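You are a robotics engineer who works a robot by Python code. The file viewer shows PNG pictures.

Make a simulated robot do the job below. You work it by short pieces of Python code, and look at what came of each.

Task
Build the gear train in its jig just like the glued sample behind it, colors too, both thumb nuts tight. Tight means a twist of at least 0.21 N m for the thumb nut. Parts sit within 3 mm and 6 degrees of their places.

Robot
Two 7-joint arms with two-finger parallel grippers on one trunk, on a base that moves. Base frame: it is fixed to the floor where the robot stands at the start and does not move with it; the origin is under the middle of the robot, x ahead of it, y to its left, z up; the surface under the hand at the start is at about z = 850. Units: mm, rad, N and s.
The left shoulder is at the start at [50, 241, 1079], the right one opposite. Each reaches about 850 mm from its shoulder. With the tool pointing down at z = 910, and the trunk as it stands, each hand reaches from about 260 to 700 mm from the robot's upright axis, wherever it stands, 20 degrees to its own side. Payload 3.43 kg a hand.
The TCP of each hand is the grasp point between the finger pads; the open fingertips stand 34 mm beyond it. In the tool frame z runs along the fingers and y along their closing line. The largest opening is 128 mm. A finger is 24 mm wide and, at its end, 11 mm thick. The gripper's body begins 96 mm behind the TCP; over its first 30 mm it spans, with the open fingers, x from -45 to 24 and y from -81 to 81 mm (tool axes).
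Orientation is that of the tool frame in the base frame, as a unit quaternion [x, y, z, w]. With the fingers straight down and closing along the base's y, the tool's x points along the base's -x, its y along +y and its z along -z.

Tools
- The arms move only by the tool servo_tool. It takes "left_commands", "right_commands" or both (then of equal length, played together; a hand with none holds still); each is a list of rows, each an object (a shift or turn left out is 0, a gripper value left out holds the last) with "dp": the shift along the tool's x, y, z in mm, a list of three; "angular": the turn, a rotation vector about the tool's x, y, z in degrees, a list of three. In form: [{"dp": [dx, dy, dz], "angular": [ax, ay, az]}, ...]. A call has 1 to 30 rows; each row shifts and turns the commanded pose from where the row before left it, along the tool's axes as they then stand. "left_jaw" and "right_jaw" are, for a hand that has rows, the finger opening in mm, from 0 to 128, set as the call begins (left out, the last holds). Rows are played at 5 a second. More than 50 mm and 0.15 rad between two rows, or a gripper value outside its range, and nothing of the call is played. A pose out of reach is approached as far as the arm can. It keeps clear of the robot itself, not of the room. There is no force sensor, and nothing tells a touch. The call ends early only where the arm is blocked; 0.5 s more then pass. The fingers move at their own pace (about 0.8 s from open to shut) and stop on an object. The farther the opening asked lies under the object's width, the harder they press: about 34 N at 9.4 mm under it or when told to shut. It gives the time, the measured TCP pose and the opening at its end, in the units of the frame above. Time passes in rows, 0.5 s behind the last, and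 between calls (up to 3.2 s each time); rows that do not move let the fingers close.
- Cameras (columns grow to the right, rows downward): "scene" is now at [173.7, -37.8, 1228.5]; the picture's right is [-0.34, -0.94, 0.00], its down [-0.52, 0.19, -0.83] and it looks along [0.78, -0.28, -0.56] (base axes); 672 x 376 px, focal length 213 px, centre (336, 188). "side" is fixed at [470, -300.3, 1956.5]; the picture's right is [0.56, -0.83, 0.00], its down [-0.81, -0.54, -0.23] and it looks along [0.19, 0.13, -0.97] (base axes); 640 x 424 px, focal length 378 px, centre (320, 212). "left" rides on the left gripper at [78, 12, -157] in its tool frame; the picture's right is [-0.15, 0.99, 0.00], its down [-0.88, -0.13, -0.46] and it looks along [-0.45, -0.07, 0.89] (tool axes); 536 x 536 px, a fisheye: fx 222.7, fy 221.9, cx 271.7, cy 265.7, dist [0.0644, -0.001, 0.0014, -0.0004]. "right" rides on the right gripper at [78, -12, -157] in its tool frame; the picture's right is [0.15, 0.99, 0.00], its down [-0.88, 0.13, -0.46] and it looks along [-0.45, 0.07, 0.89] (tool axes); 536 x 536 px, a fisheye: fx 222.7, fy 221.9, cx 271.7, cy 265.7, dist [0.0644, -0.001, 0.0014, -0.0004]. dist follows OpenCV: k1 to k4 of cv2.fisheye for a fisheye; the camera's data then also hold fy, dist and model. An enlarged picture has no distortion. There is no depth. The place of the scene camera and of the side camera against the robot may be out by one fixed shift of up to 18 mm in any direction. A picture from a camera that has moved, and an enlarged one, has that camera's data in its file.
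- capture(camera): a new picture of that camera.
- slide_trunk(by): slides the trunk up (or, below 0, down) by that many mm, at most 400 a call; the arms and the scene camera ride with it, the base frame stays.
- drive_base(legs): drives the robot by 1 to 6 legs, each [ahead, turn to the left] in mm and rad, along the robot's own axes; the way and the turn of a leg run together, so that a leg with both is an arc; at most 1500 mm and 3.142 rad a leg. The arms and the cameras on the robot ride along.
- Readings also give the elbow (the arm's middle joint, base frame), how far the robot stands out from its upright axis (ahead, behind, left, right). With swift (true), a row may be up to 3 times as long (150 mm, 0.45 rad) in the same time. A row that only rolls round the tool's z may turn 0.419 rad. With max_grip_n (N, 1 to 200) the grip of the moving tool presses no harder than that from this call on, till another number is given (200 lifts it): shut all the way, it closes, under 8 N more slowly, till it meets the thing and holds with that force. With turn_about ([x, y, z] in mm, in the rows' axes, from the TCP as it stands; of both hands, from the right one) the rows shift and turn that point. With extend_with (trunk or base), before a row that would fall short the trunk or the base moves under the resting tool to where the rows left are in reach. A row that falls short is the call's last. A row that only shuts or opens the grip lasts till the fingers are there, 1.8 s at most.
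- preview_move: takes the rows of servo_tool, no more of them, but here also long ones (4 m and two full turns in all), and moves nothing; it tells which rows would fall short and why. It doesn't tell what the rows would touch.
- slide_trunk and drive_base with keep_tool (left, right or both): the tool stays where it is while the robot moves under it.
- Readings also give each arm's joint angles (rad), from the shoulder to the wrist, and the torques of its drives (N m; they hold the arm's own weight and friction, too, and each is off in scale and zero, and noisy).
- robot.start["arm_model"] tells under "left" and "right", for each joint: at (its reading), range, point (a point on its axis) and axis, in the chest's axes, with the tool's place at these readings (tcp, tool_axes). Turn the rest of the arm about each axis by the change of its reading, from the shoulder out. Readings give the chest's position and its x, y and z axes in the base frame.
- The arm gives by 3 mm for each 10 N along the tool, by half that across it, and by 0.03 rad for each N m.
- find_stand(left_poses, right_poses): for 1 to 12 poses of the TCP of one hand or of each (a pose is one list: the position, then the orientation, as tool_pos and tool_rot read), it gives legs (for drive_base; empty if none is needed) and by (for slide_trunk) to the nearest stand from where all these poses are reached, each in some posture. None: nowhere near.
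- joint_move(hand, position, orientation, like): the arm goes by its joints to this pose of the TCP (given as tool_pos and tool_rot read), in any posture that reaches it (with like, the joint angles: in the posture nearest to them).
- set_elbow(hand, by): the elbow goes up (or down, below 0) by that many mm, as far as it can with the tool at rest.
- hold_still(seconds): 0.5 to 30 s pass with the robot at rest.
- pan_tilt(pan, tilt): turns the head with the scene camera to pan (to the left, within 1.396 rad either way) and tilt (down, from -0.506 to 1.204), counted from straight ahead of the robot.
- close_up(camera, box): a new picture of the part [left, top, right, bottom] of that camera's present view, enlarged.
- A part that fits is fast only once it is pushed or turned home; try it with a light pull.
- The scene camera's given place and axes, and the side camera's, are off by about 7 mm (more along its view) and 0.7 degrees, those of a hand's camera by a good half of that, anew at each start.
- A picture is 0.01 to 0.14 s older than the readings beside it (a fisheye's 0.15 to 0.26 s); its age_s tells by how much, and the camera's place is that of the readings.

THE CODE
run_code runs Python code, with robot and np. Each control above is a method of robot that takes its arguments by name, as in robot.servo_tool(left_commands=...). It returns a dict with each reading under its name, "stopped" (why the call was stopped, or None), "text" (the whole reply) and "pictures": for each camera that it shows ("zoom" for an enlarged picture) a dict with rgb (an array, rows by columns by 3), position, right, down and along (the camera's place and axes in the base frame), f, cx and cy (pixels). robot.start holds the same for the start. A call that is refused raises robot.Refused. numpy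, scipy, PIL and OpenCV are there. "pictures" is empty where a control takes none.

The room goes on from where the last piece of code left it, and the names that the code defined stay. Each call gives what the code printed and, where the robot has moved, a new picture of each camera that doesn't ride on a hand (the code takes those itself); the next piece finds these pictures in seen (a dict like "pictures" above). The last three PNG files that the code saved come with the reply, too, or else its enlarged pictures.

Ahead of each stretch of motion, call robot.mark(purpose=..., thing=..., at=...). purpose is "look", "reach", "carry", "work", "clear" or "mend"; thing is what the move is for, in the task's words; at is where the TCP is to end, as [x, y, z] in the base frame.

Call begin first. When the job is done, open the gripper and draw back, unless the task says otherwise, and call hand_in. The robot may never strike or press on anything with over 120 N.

Request:
begin()

```text
The code runs in /workdir/runs/start0.
t: 0.0
left_tool_pos: [337.3, 157.8, 1088.8]
left_tool_rot: [-0.001, 1.0, 0.0, 0.0]
left_width: 127.7
left_joint angles: [2.098, 0.695, -1.346, 1.895, 2.171, -1.936, 1.363]
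left_joint torques: [10.59, -0.84, 4.87, -3.55, -0.05, 0.0, 0.05]
left_elbow: [263.3, 420.9, 1207.5]
right_tool_pos: [332.3, -168.1, 1109.7]
right_tool_rot: [0.0, 1.0, 0.0, 0.0]
right_width: 127.9
right_joint angles: [2.089, 0.702, -1.272, 1.868, -0.951, 2.011, -1.77]
right_joint torques: [7.8, -1.09, 4.97, -3.2, -0.05, 0.18, -0.01]
right_elbow: [261.8, -425.7, 1206.0]
trunk travel left (down, up): [-250.0, 151.0]
robot x, y, heading: [-0.4, 2.2, -0.003]
stands out: [383.0, 280.0, 488.0, 493.0]
chest position: [0.1, 0.1, 1078.7]
chest axes: [[1.0, 0.0, 0.0], [0.0, 1.0, 0.0], [0.0, 0.0, 1.0]]
head pan, tilt: [-0.349, 0.592]
at 0 s; pictures: scene, side
```

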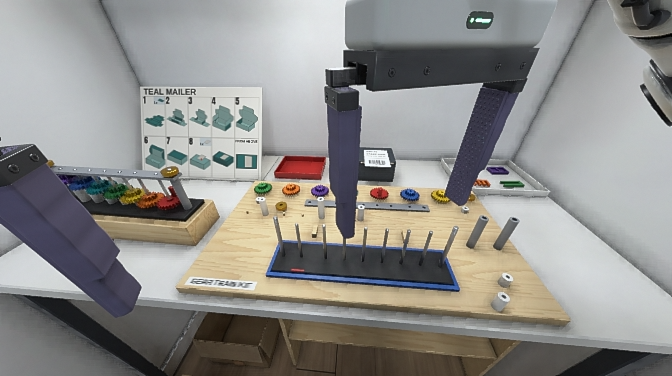

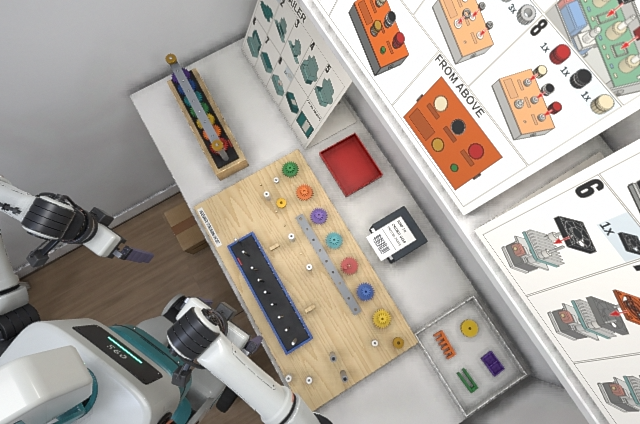

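```python
import json
print(robot.start.keys())
print(robot.start['arm_model'])
for k,v in robot.start['pictures'].items():
    print(k,{a:(b if a!='rgb' else b.shape) for a,b in v.items()})
from PIL import Image
def sv(p,name,scale=1):
    im=Image.fromarray(p['rgb'] if isinstance(p,dict) else p)
    if scale!=1: im=im.resize((int(im.width*scale),int(im.height*scale)),Image.LANCZOS)
    im.save(name)
r=robot.close_up(camera='side',box=[140,40,280,190]); print({k:v for k,v in r.items() if k!='pictures'}); z1=r['pictures']['zoom']
print({a:(b if a!='rgb' else b.shape) for a,b in z1.items()})
r=robot.close_up(camera='side',box=[190,140,430,420]); z2=r['pictures']['zoom']
r=robot.close_up(camera='scene',box=[30,140,230,260]); z3=r['pictures']['zoom']
```

```text
dict_keys(['stopped', 'text', 't', 'left_tool_pos', 'left_tool_rot', 'left_width', 'left_joint angles', 'left_joint torques', 'left_elbow', 'right_tool_pos', 'right_tool_rot', 'right_width', 'right_joint angles', 'right_joint torques', 'right_elbow', 'trunk travel left (down, up)', 'robot x, y, heading', 'stands out', 'chest position', 'chest axes', 'head pan, tilt', 'pictures', 'arm_model'])
{'left': {'at': [2.09754, 0.69412, -1.34617, 1.89508, 2.17084, -1.93522, 1.36275], 'range': [[-1.15192, 2.96706], [-0.40143, 2.56563], [-2.56563, 2.56563], [0.03491, 2.51327], [-2.86234, 2.86234], [-2.00713, 2.00713], [-3.00197, 3.00197]], 'point': [[50.0, 176.7, 0.0], [50.0, 241.1, 0.0], [111.8, 300.6, 35.9], [264.5, 424.5, 129.9], [298.4, 344.1, 174.7], [337.8, 157.6, 247.4], [337.8, 157.6, 192.4]], 'axis': [[0.0, -1.0, 0.0], [-0.5027, 0.0, 0.8645], [-0.6644, -0.6397, -0.3864], [0.6133, -0.1712, -0.7711], [-0.1932, 0.914, -0.3566], [-0.9784, -0.2068, 0.0], [0.0, 0.0003, 1.0]], 'slides': [False, False, False, False, False, False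, False], 'tcp': [337.8, 157.6, 11.4], 'tool_axes': [[-1.0, -0.0003, 0.0], [-0.0003, 1.0, -0.0003], [0.0, -0.0003, -1.0]]}, 'right': {'at': [2.08864, 0.70075, -1.27252, 1.86733, -0.95103, 2.00992, -1.76994], 'range': [[-1.15192, 2.96706], [-0.40143, 2.56563], [-2.56563, 2.56563], [0.03491, 2.51327], [-2.86234, 2.86234], [-2.00713, 2.00713], [-3.00197, 3.00197]], 'point': [[50.0, -176.8, 0.0], [50.0, -241.2, 0.0], [111.8, -301.1, 35.2], [263.7, -426.4, 128.5], [295.8, -349.3, 179.9], [332.4, -168.4, 266.7], [332.4, -168.4, 211.7]], 'axis': [[0.0, -1.0, 0.0], [0.4951, 0.0, -0.8688], [0.6641, -0.6448, 0.3784], [-0.6379, -0.2246, 0.7367], [0.179, 0.8871, 0.4255], [-0.9802, 0.1978, 0.0], [0.0001, 0.0003, -1.0]], 'slides': [False, False, False, False, False, False, False], 'tcp': [332.4, -168.3, 30.7], 'tool_axes': [[-1.0, 0.0, -0.0001], [0.0, 1.0, 0.0003], [0.0001, 0.0003, -1.0]]}}
scene {'position': array([ 173.7,  -37.8, 1228.5]), 'right': array([-0.3423, -0.9396,  0.    ]), 'down': array([-0.524 ,  0.1909, -0.8301]), 'along': array([ 0.7799, -0.2841, -0.5577]), 'f': 212.6, 'cx': 336.0, 'cy': 188.0, 'age_s': 0.134, 'rgb': (376, 672, 3)}
right {'position': array([ 255. , -179.4, 1266.5]), 'right': array([-1.461e-01,  9.893e-01, -4.000e-04]), 'down': array([0.8798, 0.13  , 0.4572]), 'along': array([ 0.4524,  0.0664, -0.8894]), 'f': 222.7, 'cx': 271.7, 'cy': 265.7, 'fy': 221.9, 'dist': array([ 0.0644, -0.001 ,  0.0014, -0.0004]), 'model': 'fisheye', 'age_s': 0.171, 'rgb': (536, 536, 3)}
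left {'position': array([ 260.9,  169.6, 1246.3]), 'right': array([1.456e-01, 9.894e-01, 6.000e-04]), 'down': array([ 0.8811, -0.13  ,  0.4549]), 'along': array([ 0.4501, -0.0656, -0.8906]), 'f': 222.7, 'cx': 271.7, 'cy': 265.7, 'fy': 221.9, 'dist': array([ 0.0644, -0.001 ,  0.0014, -0.0004]), 'model': 'fisheye', 'age_s': 0.187, 'rgb': (536, 536, 3)}
side {'position': array([ 470. , -300.3, 1956.5]), 'right': array([ 0.5583, -0.8296,  0.    ]), 'down': array([-0.8067, -0.5429, -0.2333]), 'along': array([ 0.1936,  0.1303, -0.9724]), 'f': 378.4, 'cx': 320.0, 'cy': 212.0, 'age_s': 0.135, 'rgb': (424, 640, 3)}
{'stopped': None, 'text': '2.83 times; it has an f, cx and cy of its own', '2.83 times; it has an f, cx and cy of its own': ''}
{'position': array([ 470. , -300.3, 1956.5]), 'right': array([ 0.5583, -0.8296,  0.    ]), 'down': array([-0.8067, -0.5429, -0.2333]), 'along': array([ 0.1936,  0.1303, -0.9724]), 'f': 1069.5, 'cx': 630.9, 'cy': 486.2, 'age_s': 0.135, 'rgb': (424, 640, 3)}
at 0 s; pictures: 002_zoom.png, 003_zoom.png, 004_zoom.png
```

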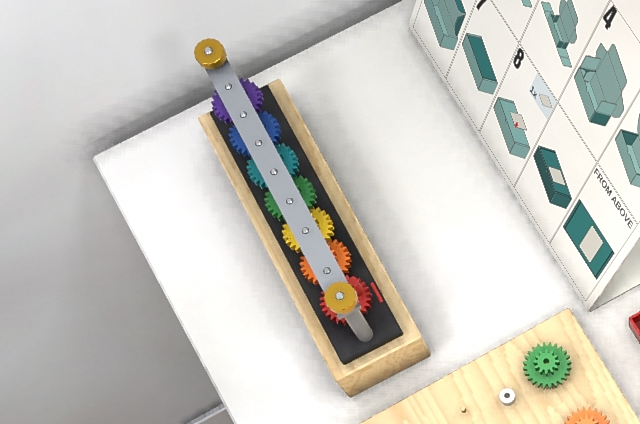

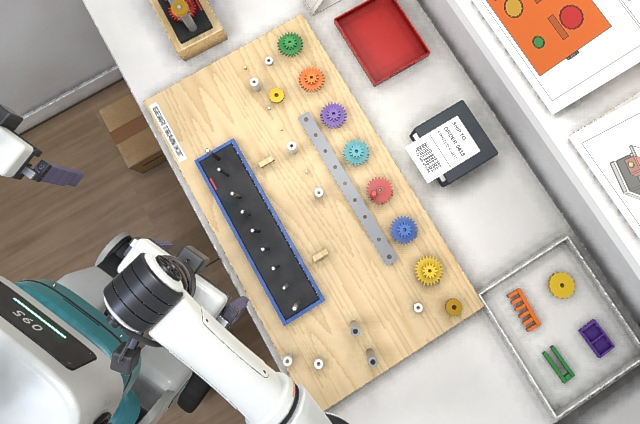

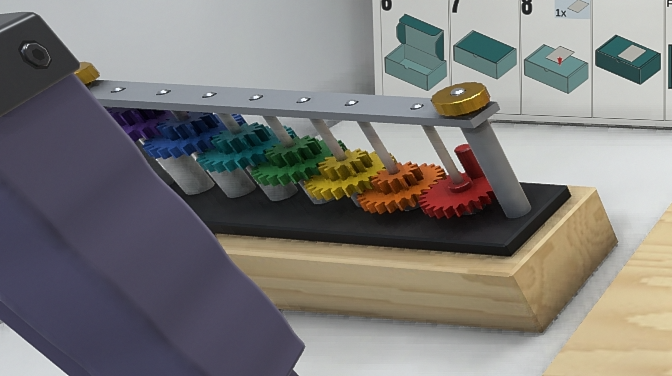

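```python
sv(robot.start['pictures']['left'],'l0.png',1.8)
sv(robot.start['pictures']['right'],'r0.png',1.8)
r=robot.close_up(camera='scene',box=[170,160,570,330]); sv(r['pictures']['zoom'],'s0.png',2)
```

```text
at 0 s; pictures: l0.png, r0.png, s0.png
```

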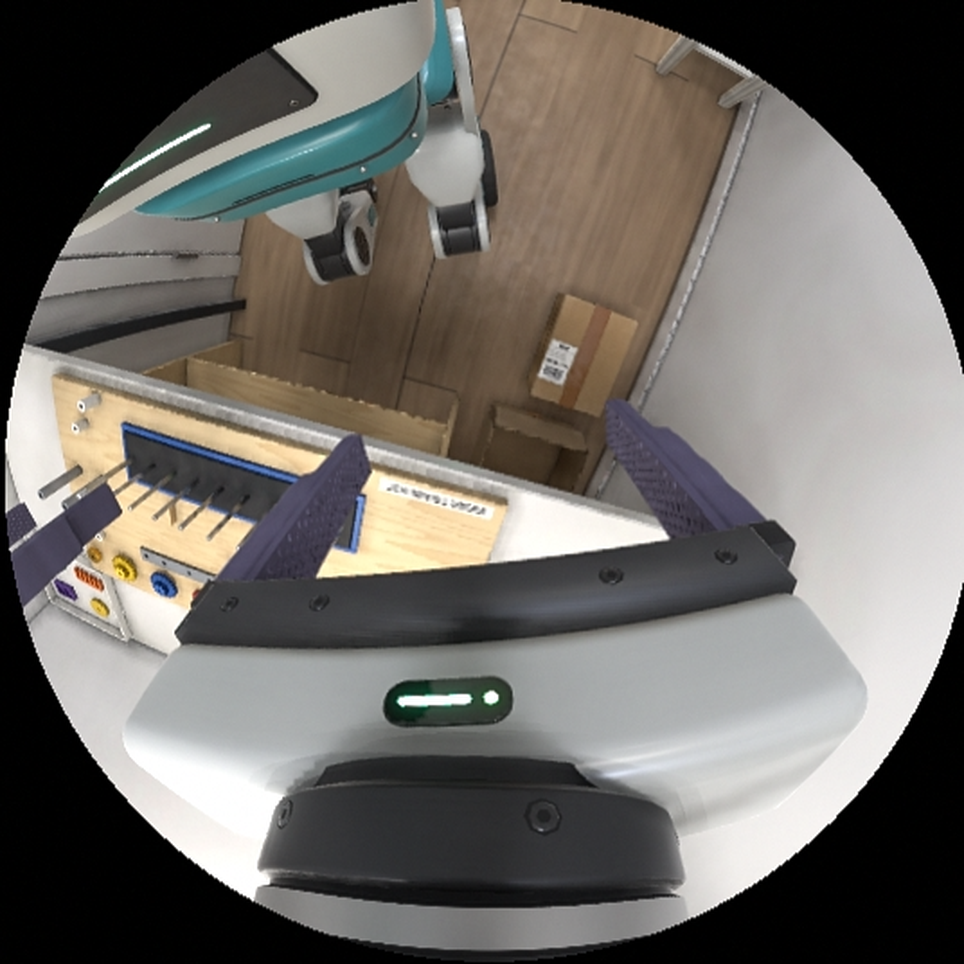

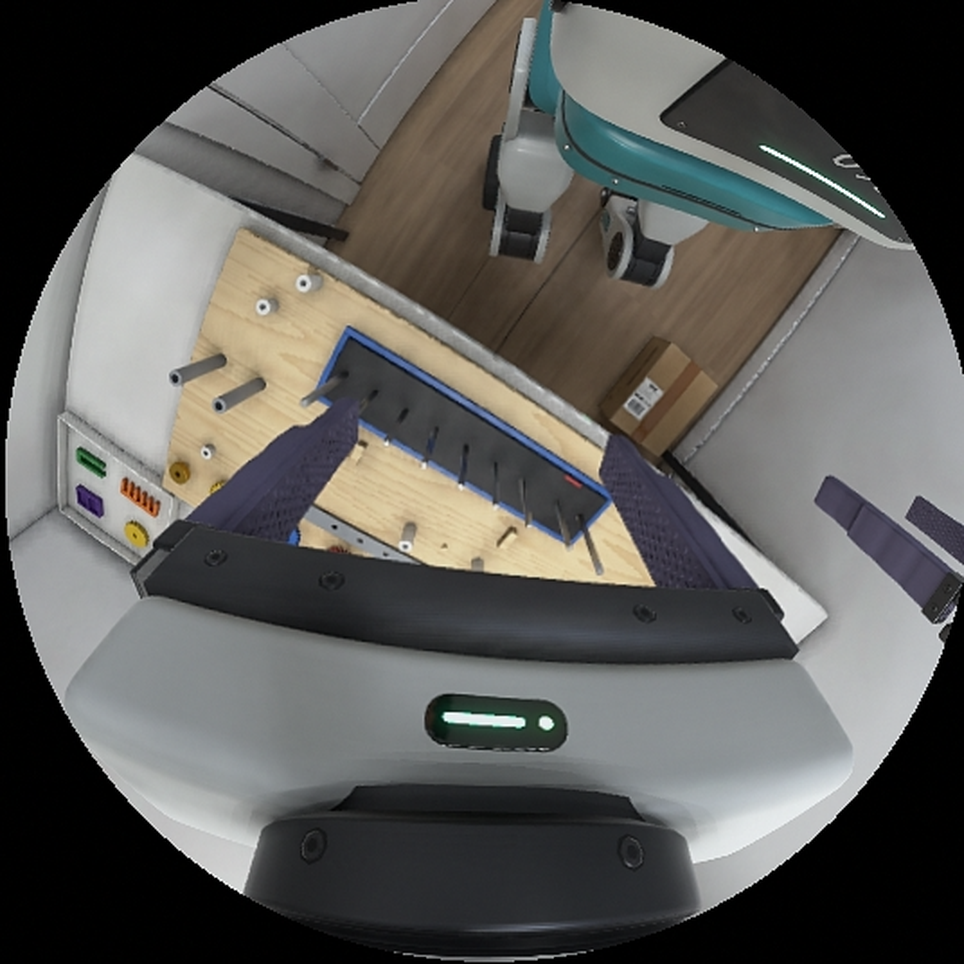

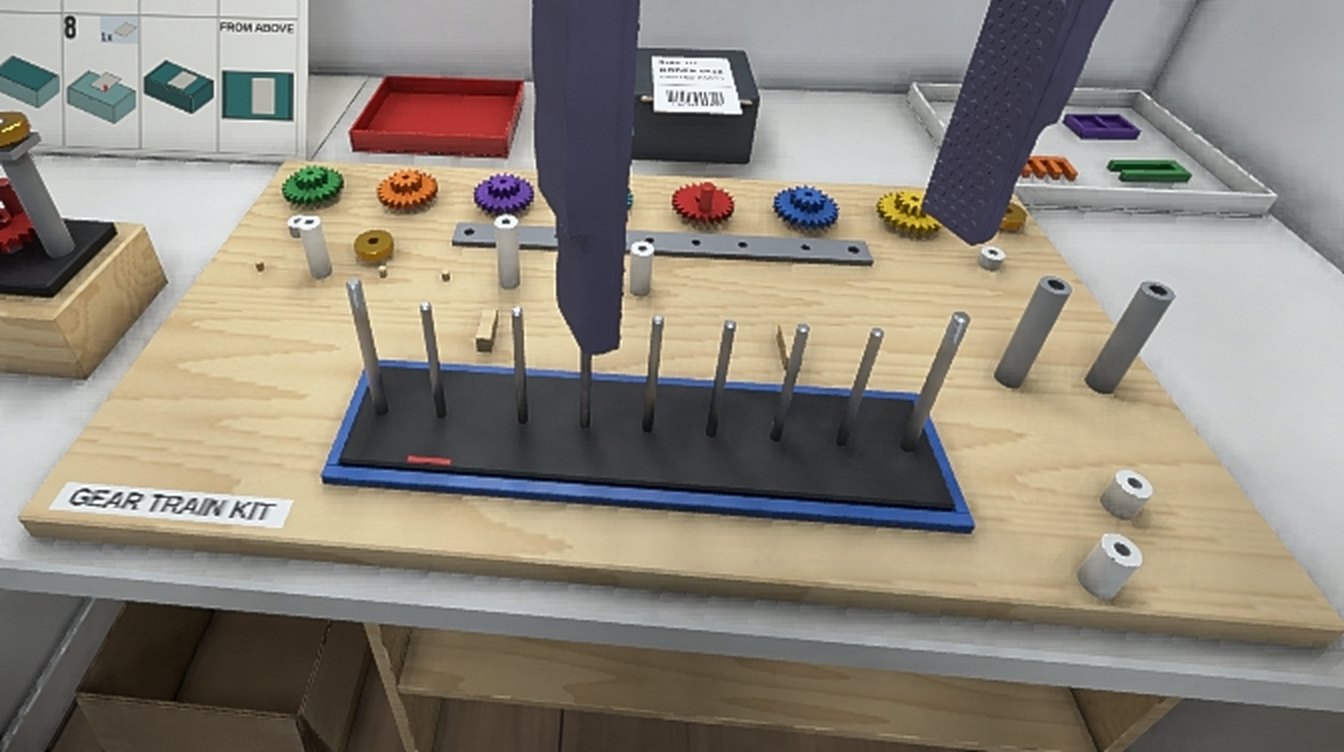

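```python
def cu(cam,box,name=None,scale=1.5):
    r=robot.close_up(camera=cam,box=box); z=r['pictures']['zoom']
    if name: sv(z,name,scale)
    return z
za=cu('scene',[110,160,222,223],'a.png',2)
zb=cu('scene',[40,155,152,218],'b.png',2)
zc=cu('side',[150,50,257,121],'c.png',2)
```

```text
at 0 s; pictures: a.png, b.png, c.png
```

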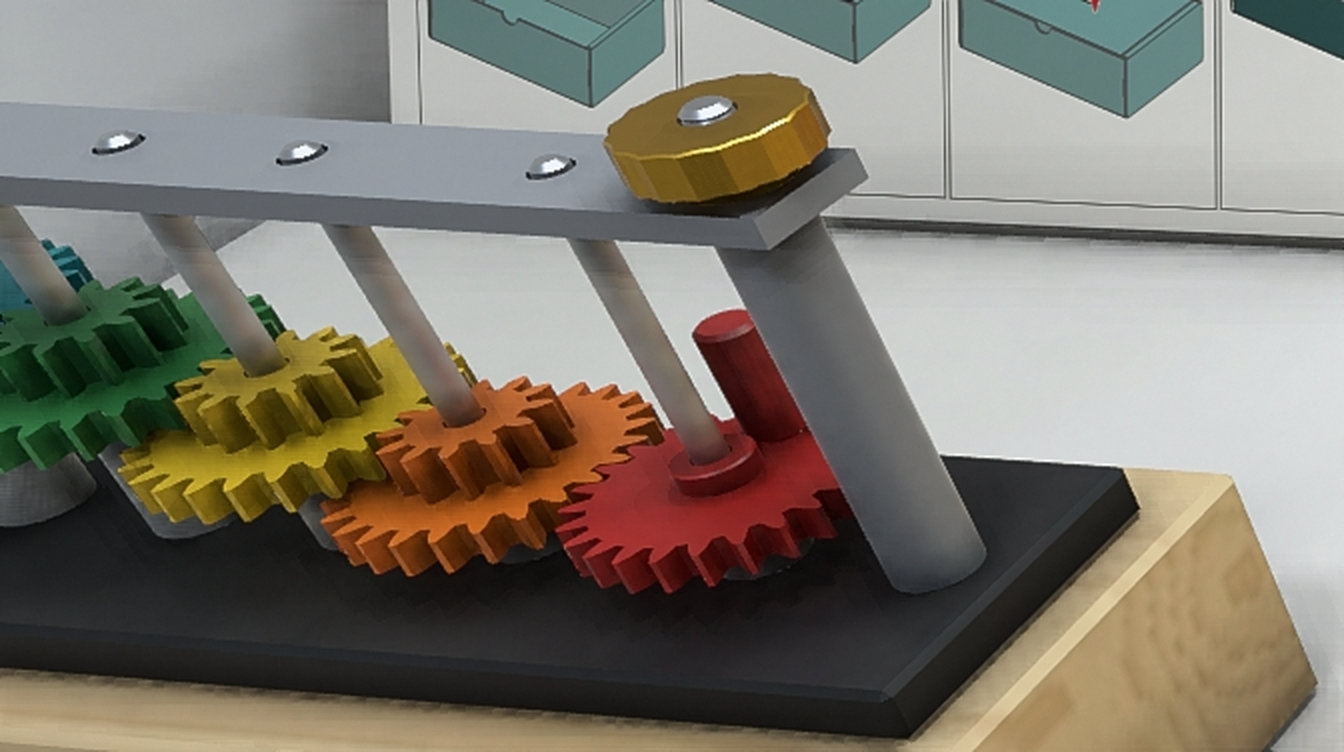

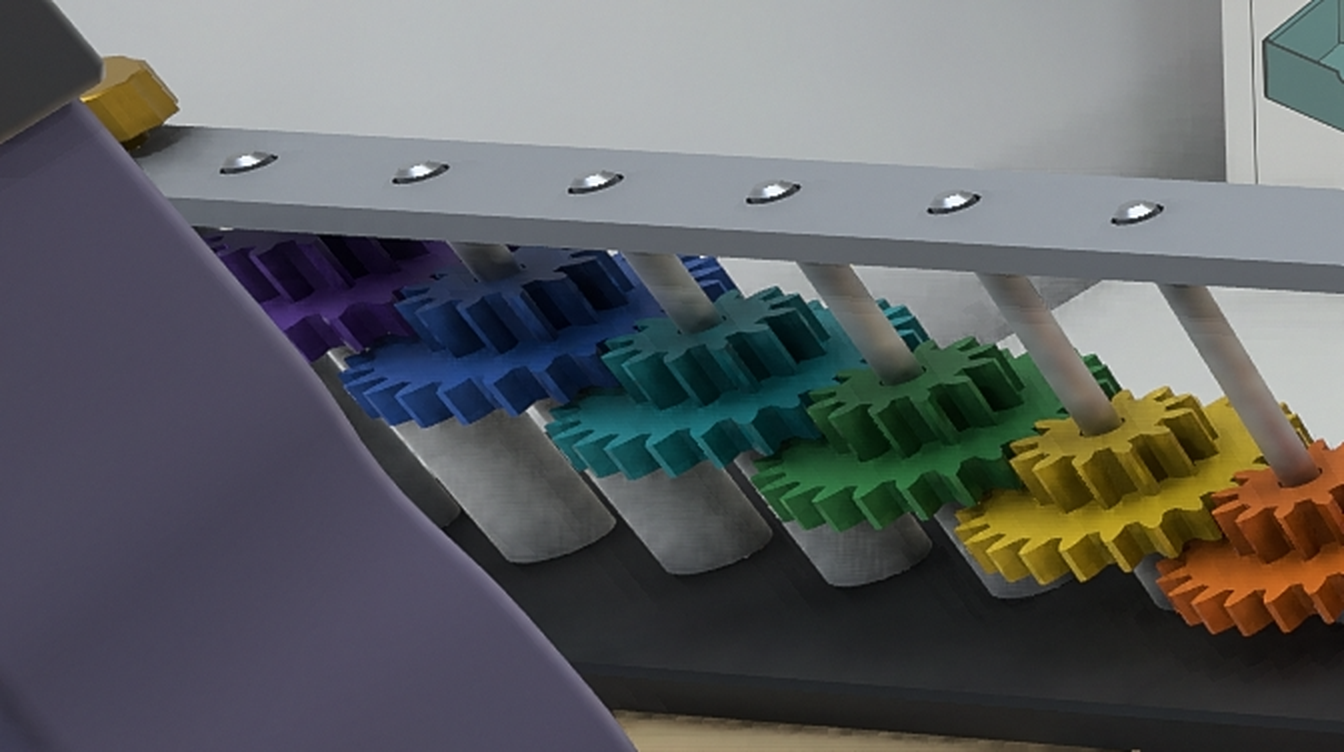

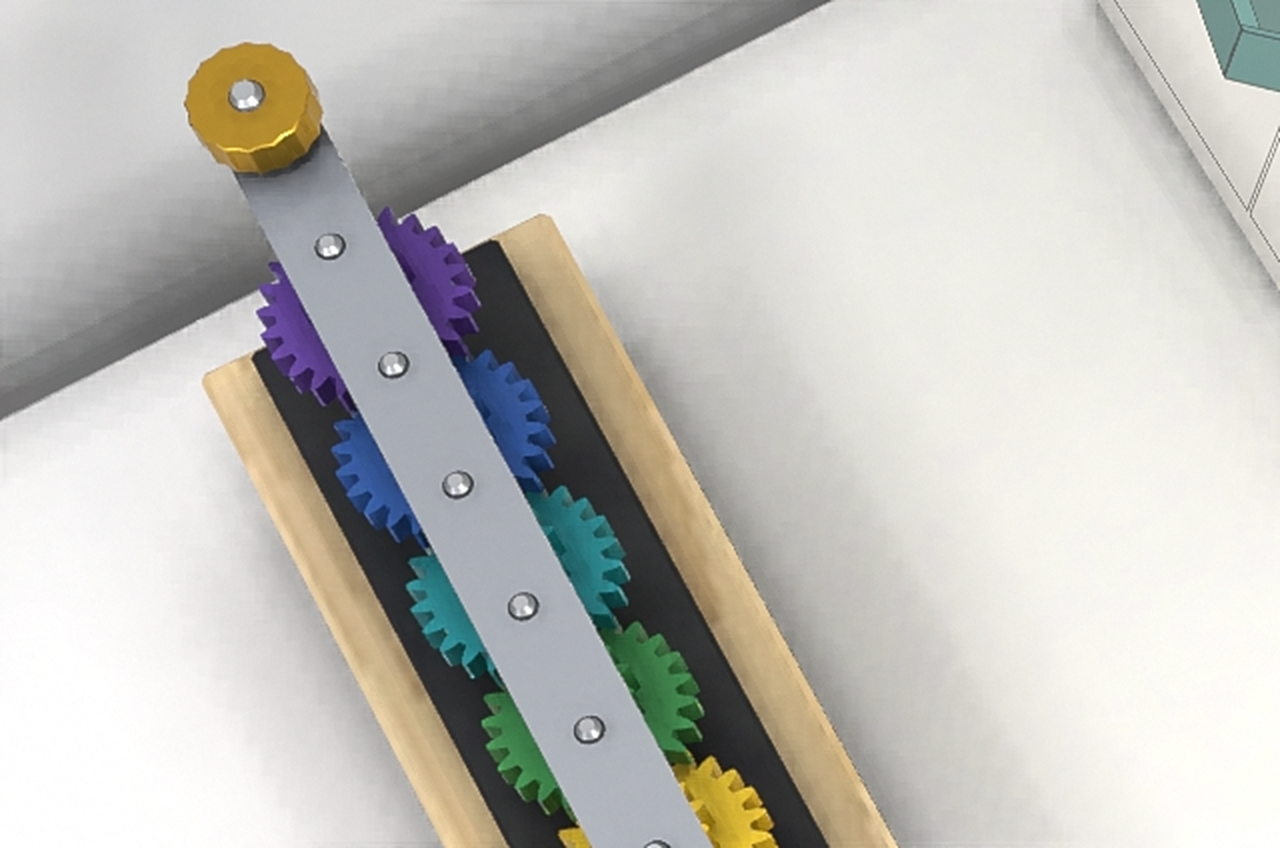

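```python
zd=cu('side',[240,150,347,221],'a.png',2)
ze=cu('side',[275,200,382,271],'b.png',2)
zf=cu('side',[315,280,422,351],'c.png',2)
```

```text
at 0 s; pictures: a.png, b.png, c.png
```

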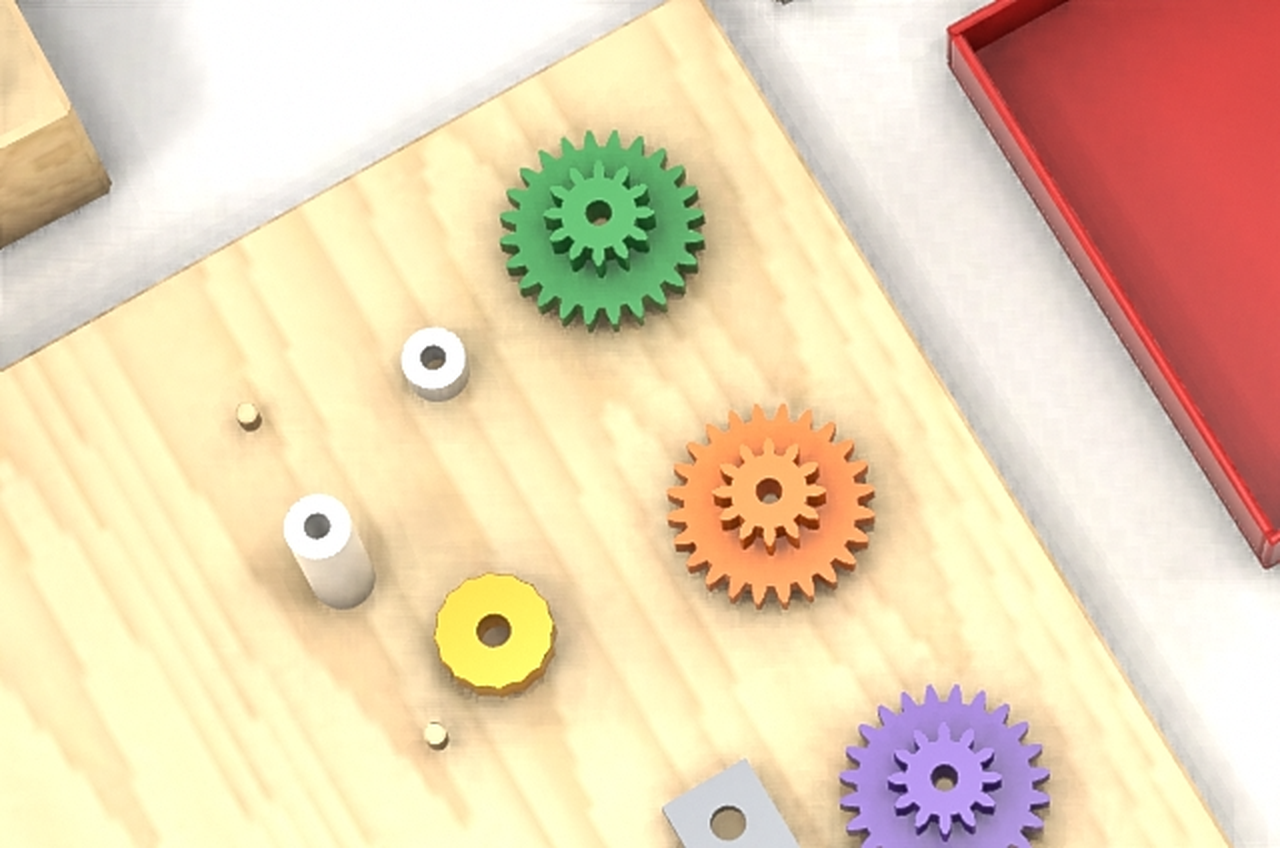

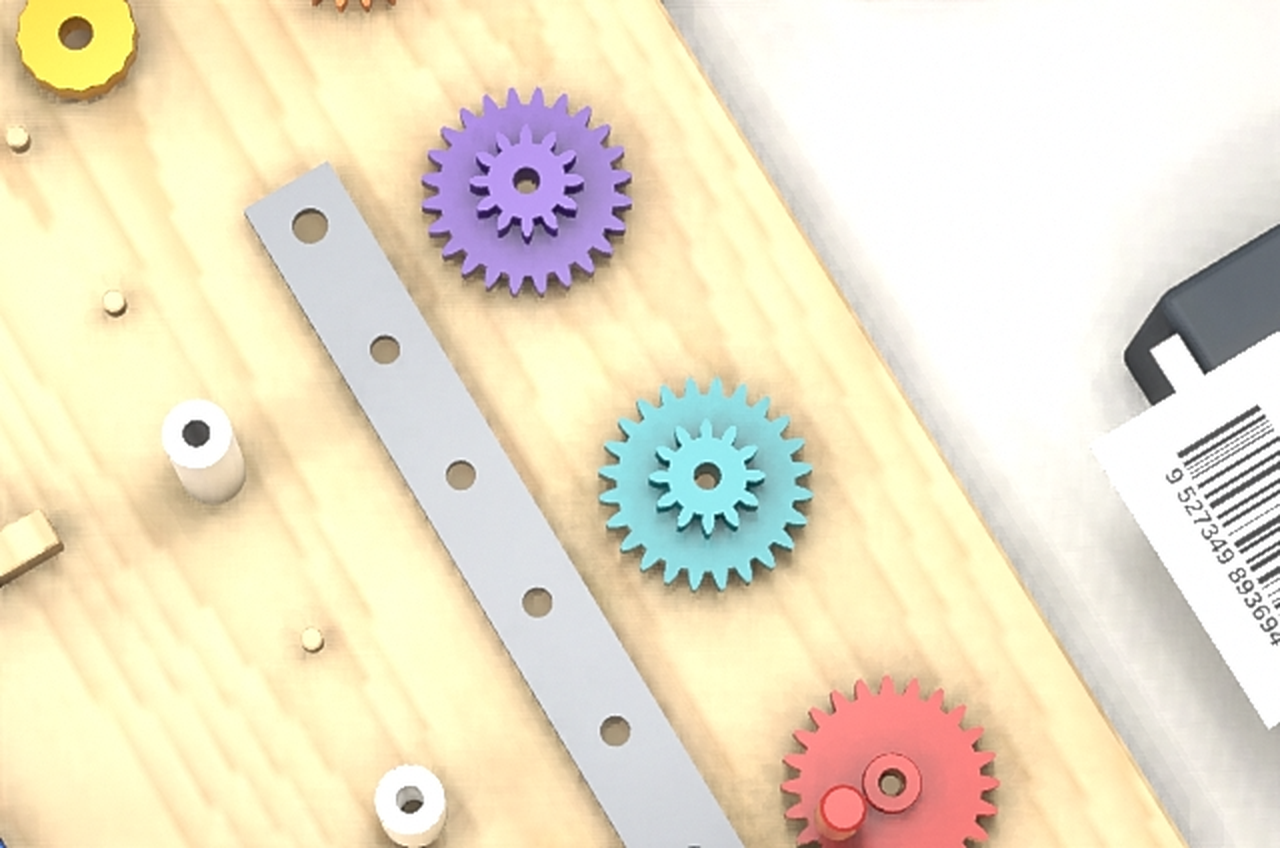

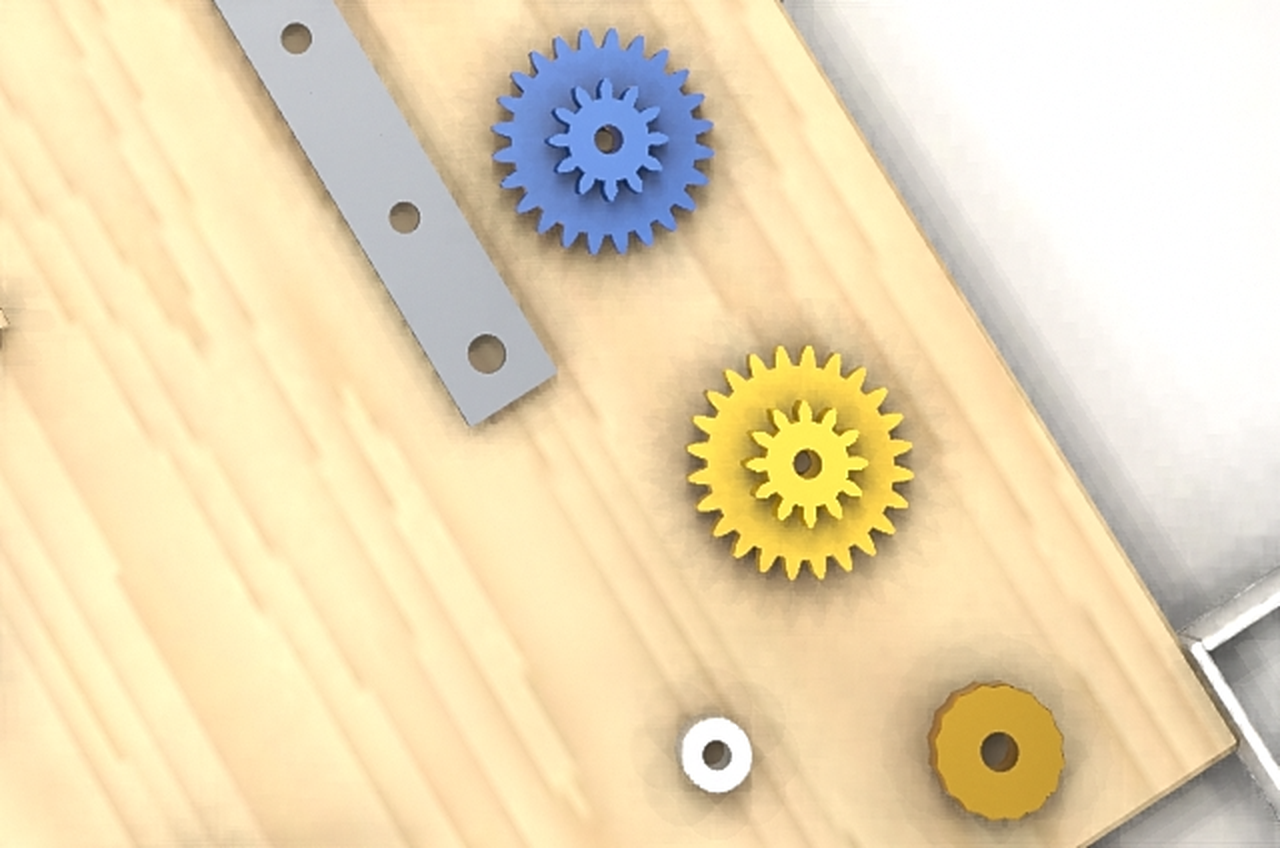

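```python
zg=cu('side',[200,225,307,296],'a.png',2)
zh=cu('side',[230,285,337,356],'b.png',2)
zi=cu('side',[270,330,377,401],'c.png',2)
```

```text
at 0 s; pictures: a.png, b.png, c.png
```

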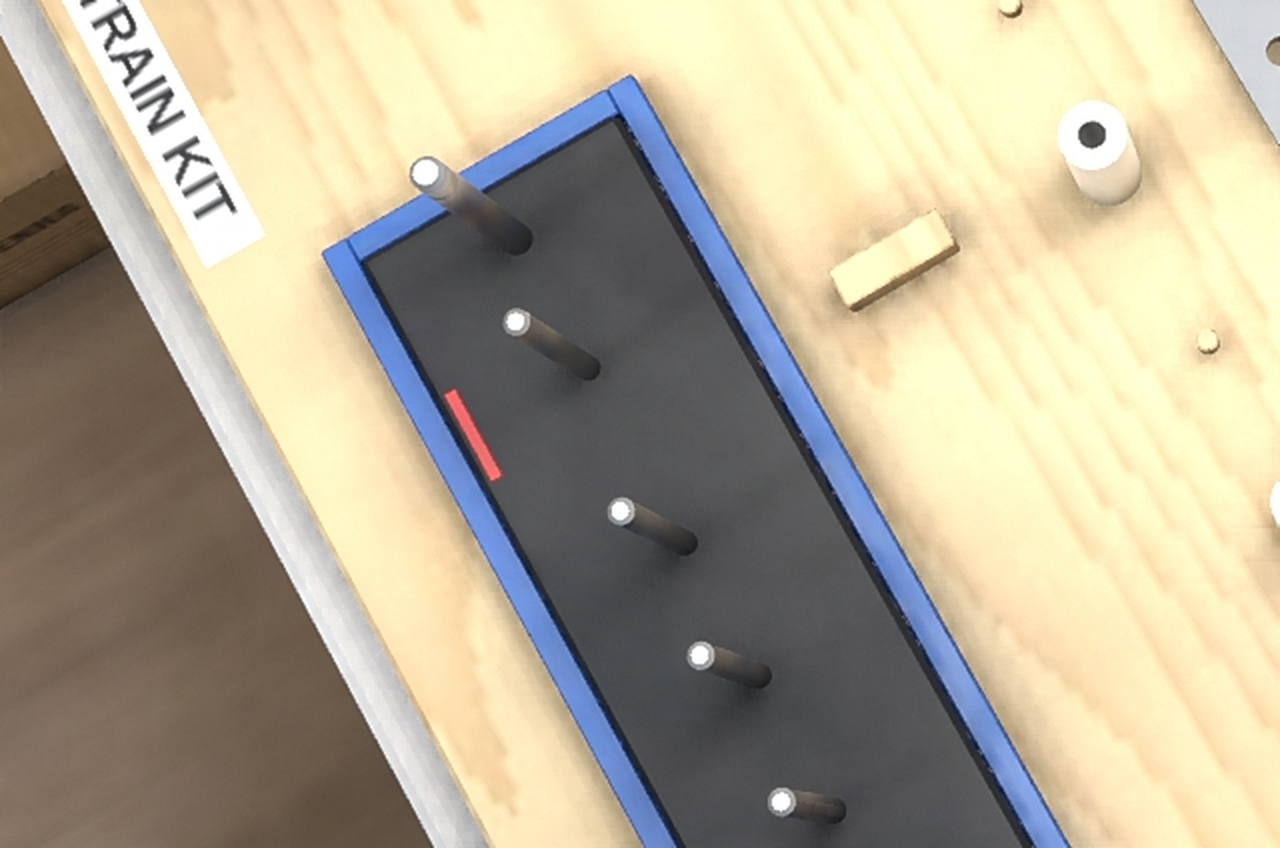

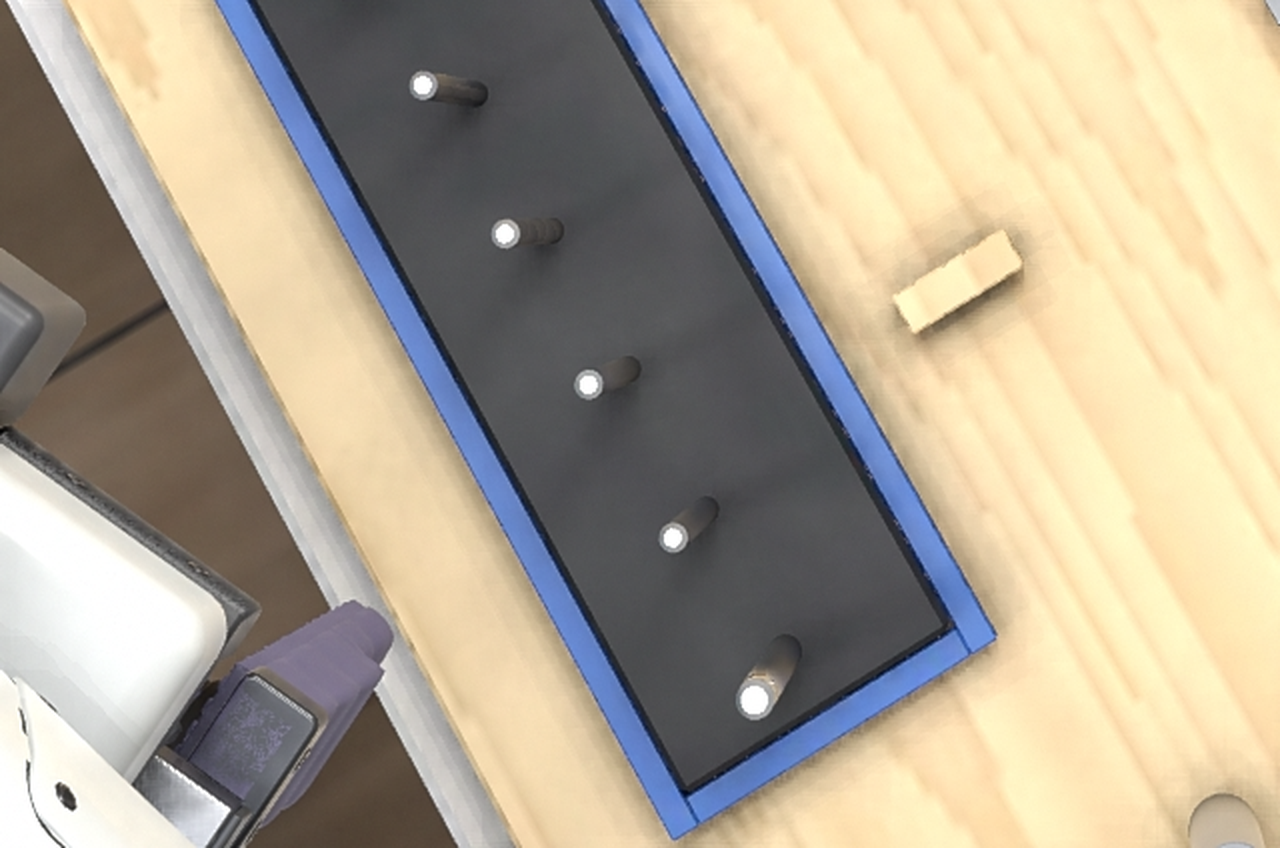

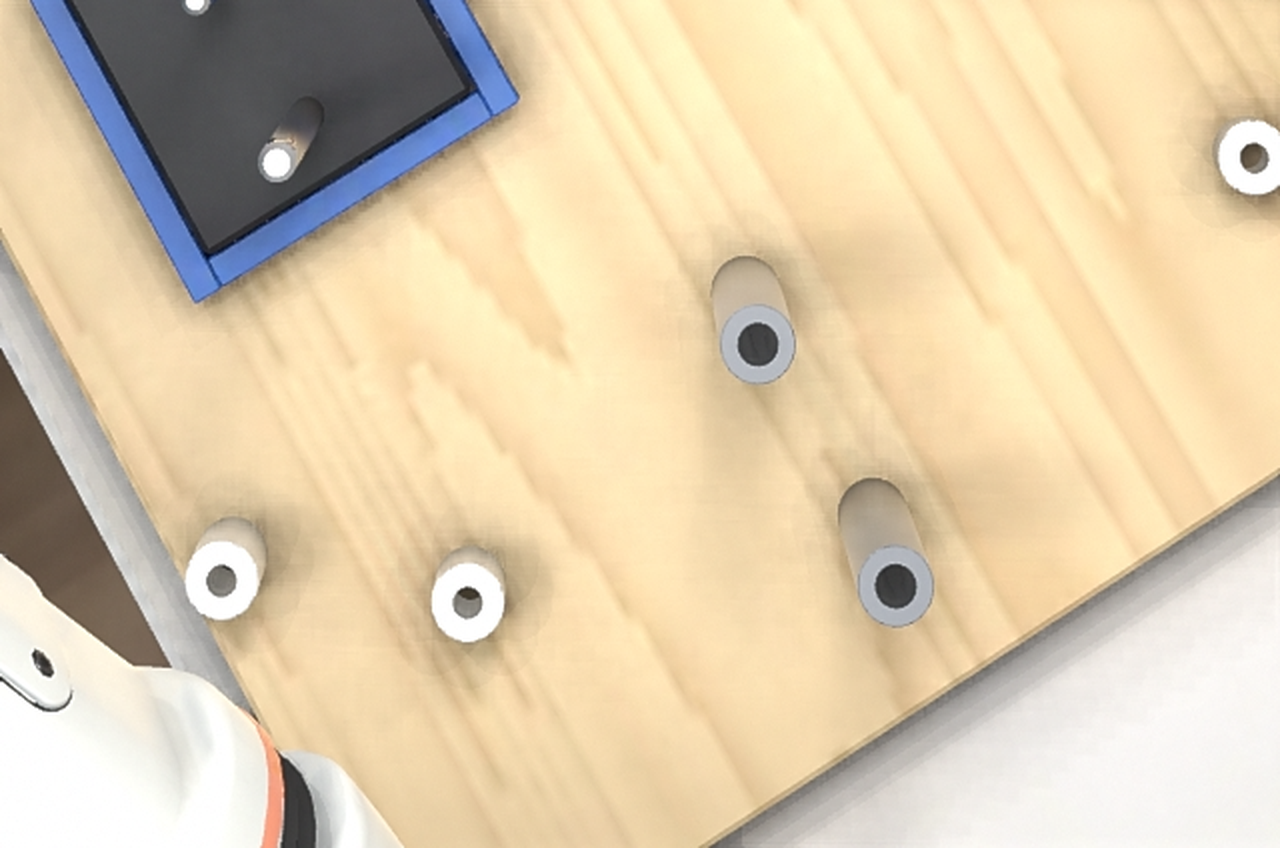

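```python
sd=cu('scene',[236,172,348,235],'a.png',2)
se=cu('scene',[345,175,457,238],'b.png',2)
sf=cu('scene',[430,190,542,253],'c.png',2)
```

```text
at 0 s; pictures: a.png, b.png, c.png
```

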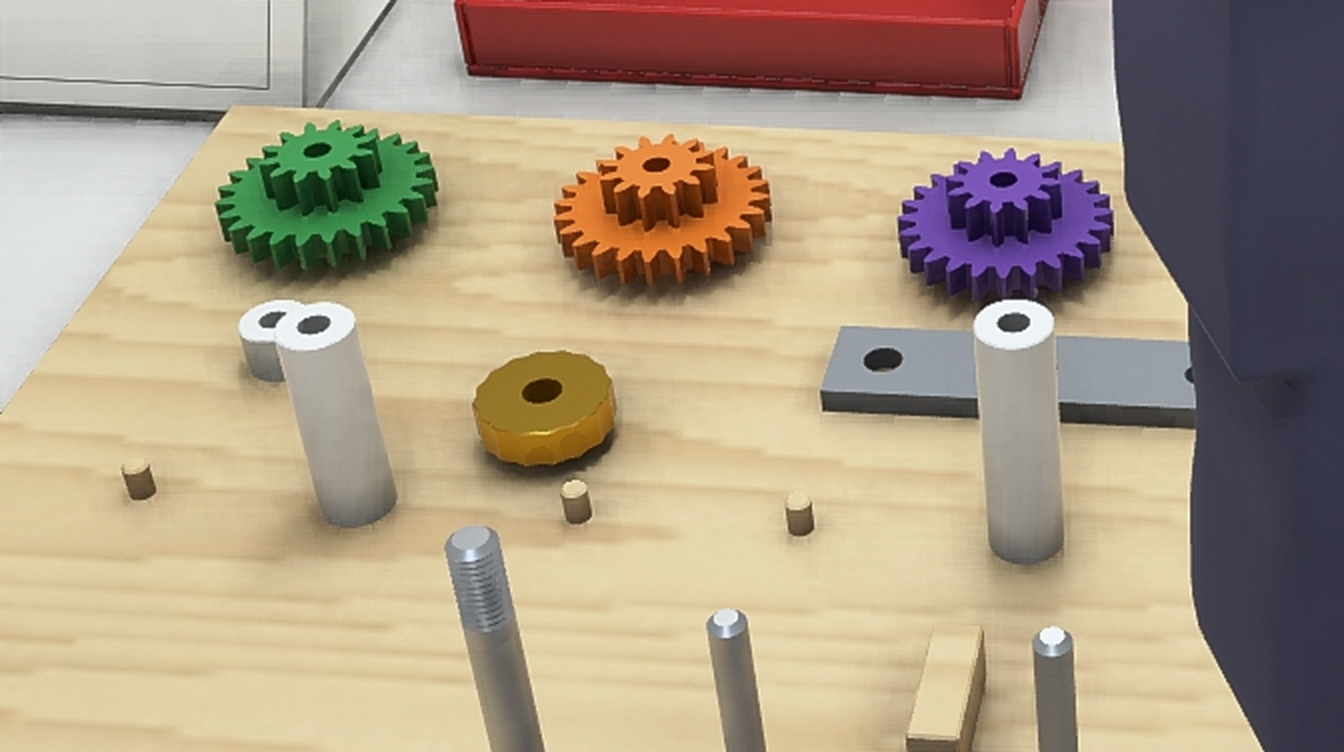

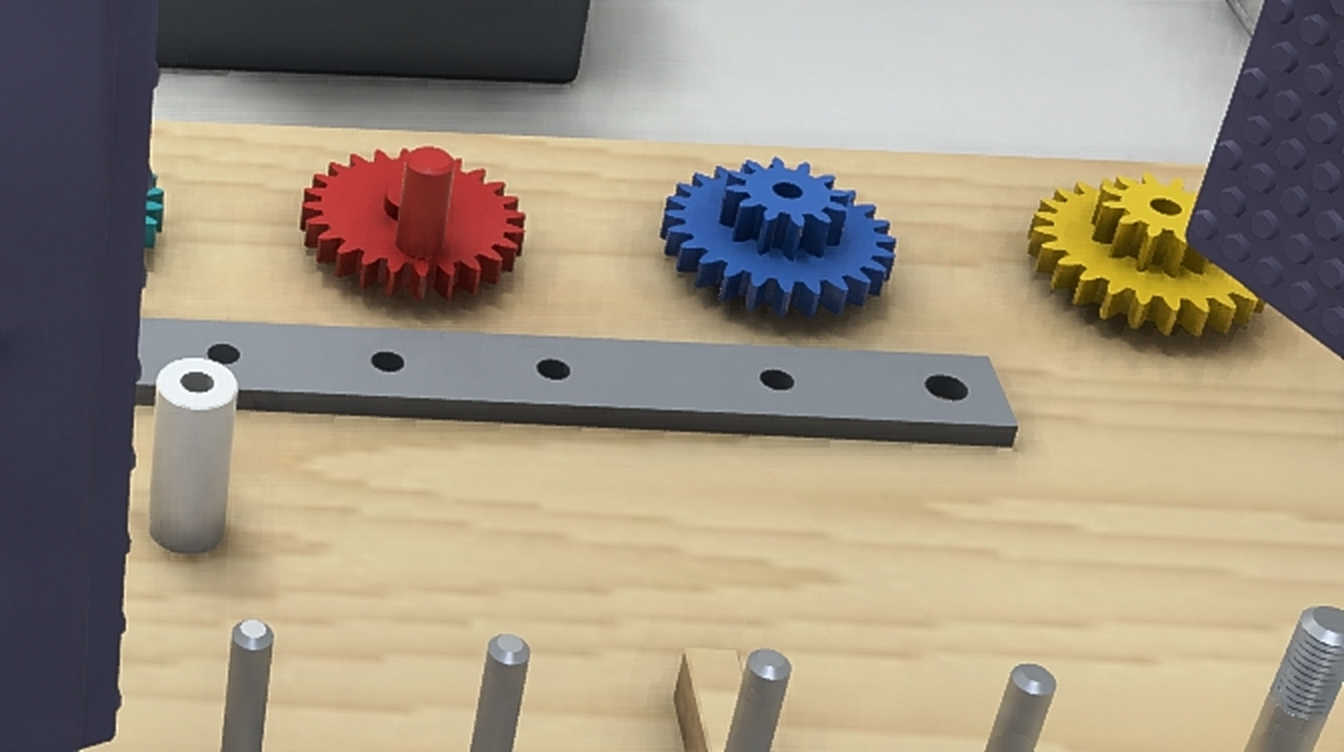

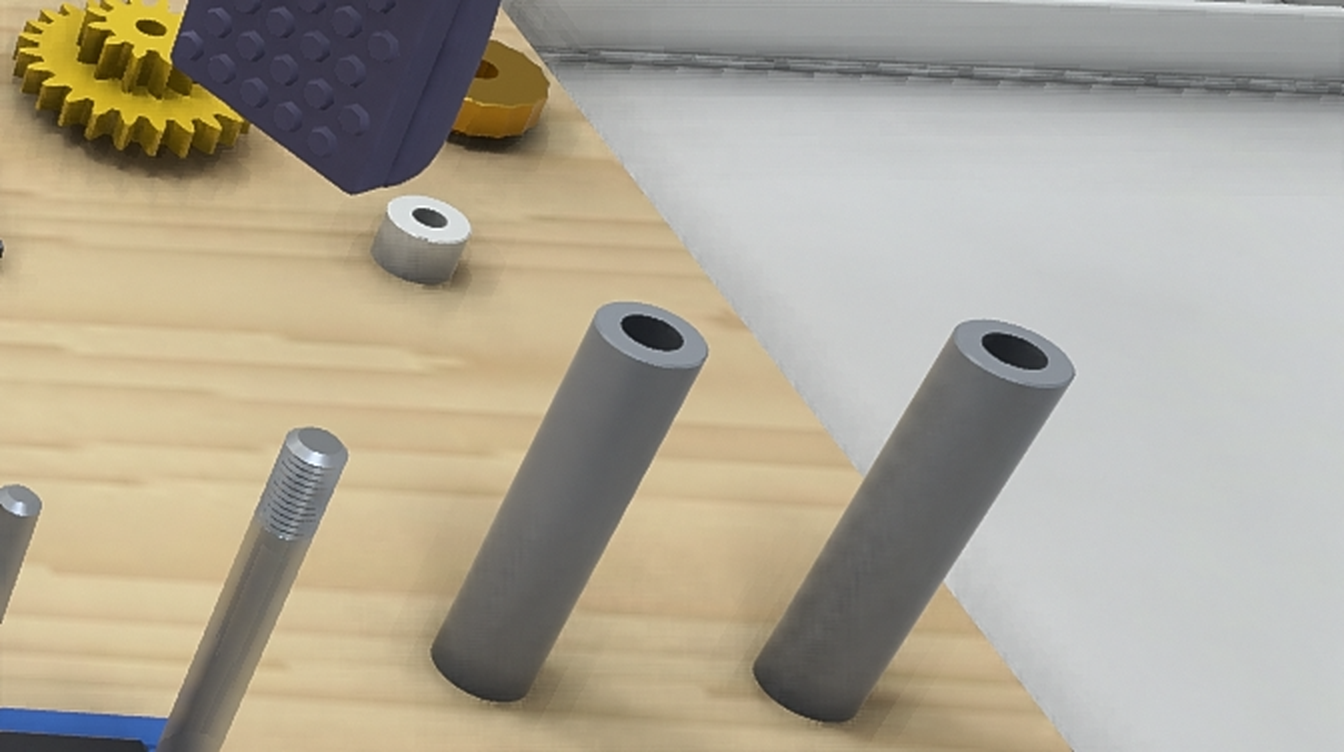

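```python
import os
print(os.getcwd(), os.cpu_count())
sg=cu('scene',[255,215,367,278],'a.png',2)
sh=cu('scene',[360,222,472,285],'b.png',2)
si=cu('scene',[440,255,552,318],'c.png',2)
print(robot.start['right_tool_pos'],robot.start['right_tool_rot'], [m for m in dir(robot) if not m.startswith('_')])
```

```text
/workdir/runs/start0 2
[332.3, -168.1, 1109.7] [0.0, 1.0, 0.0, 0.0] ['Refused', 'start']
at 0 s; pictures: a.png, b.png, c.png
```

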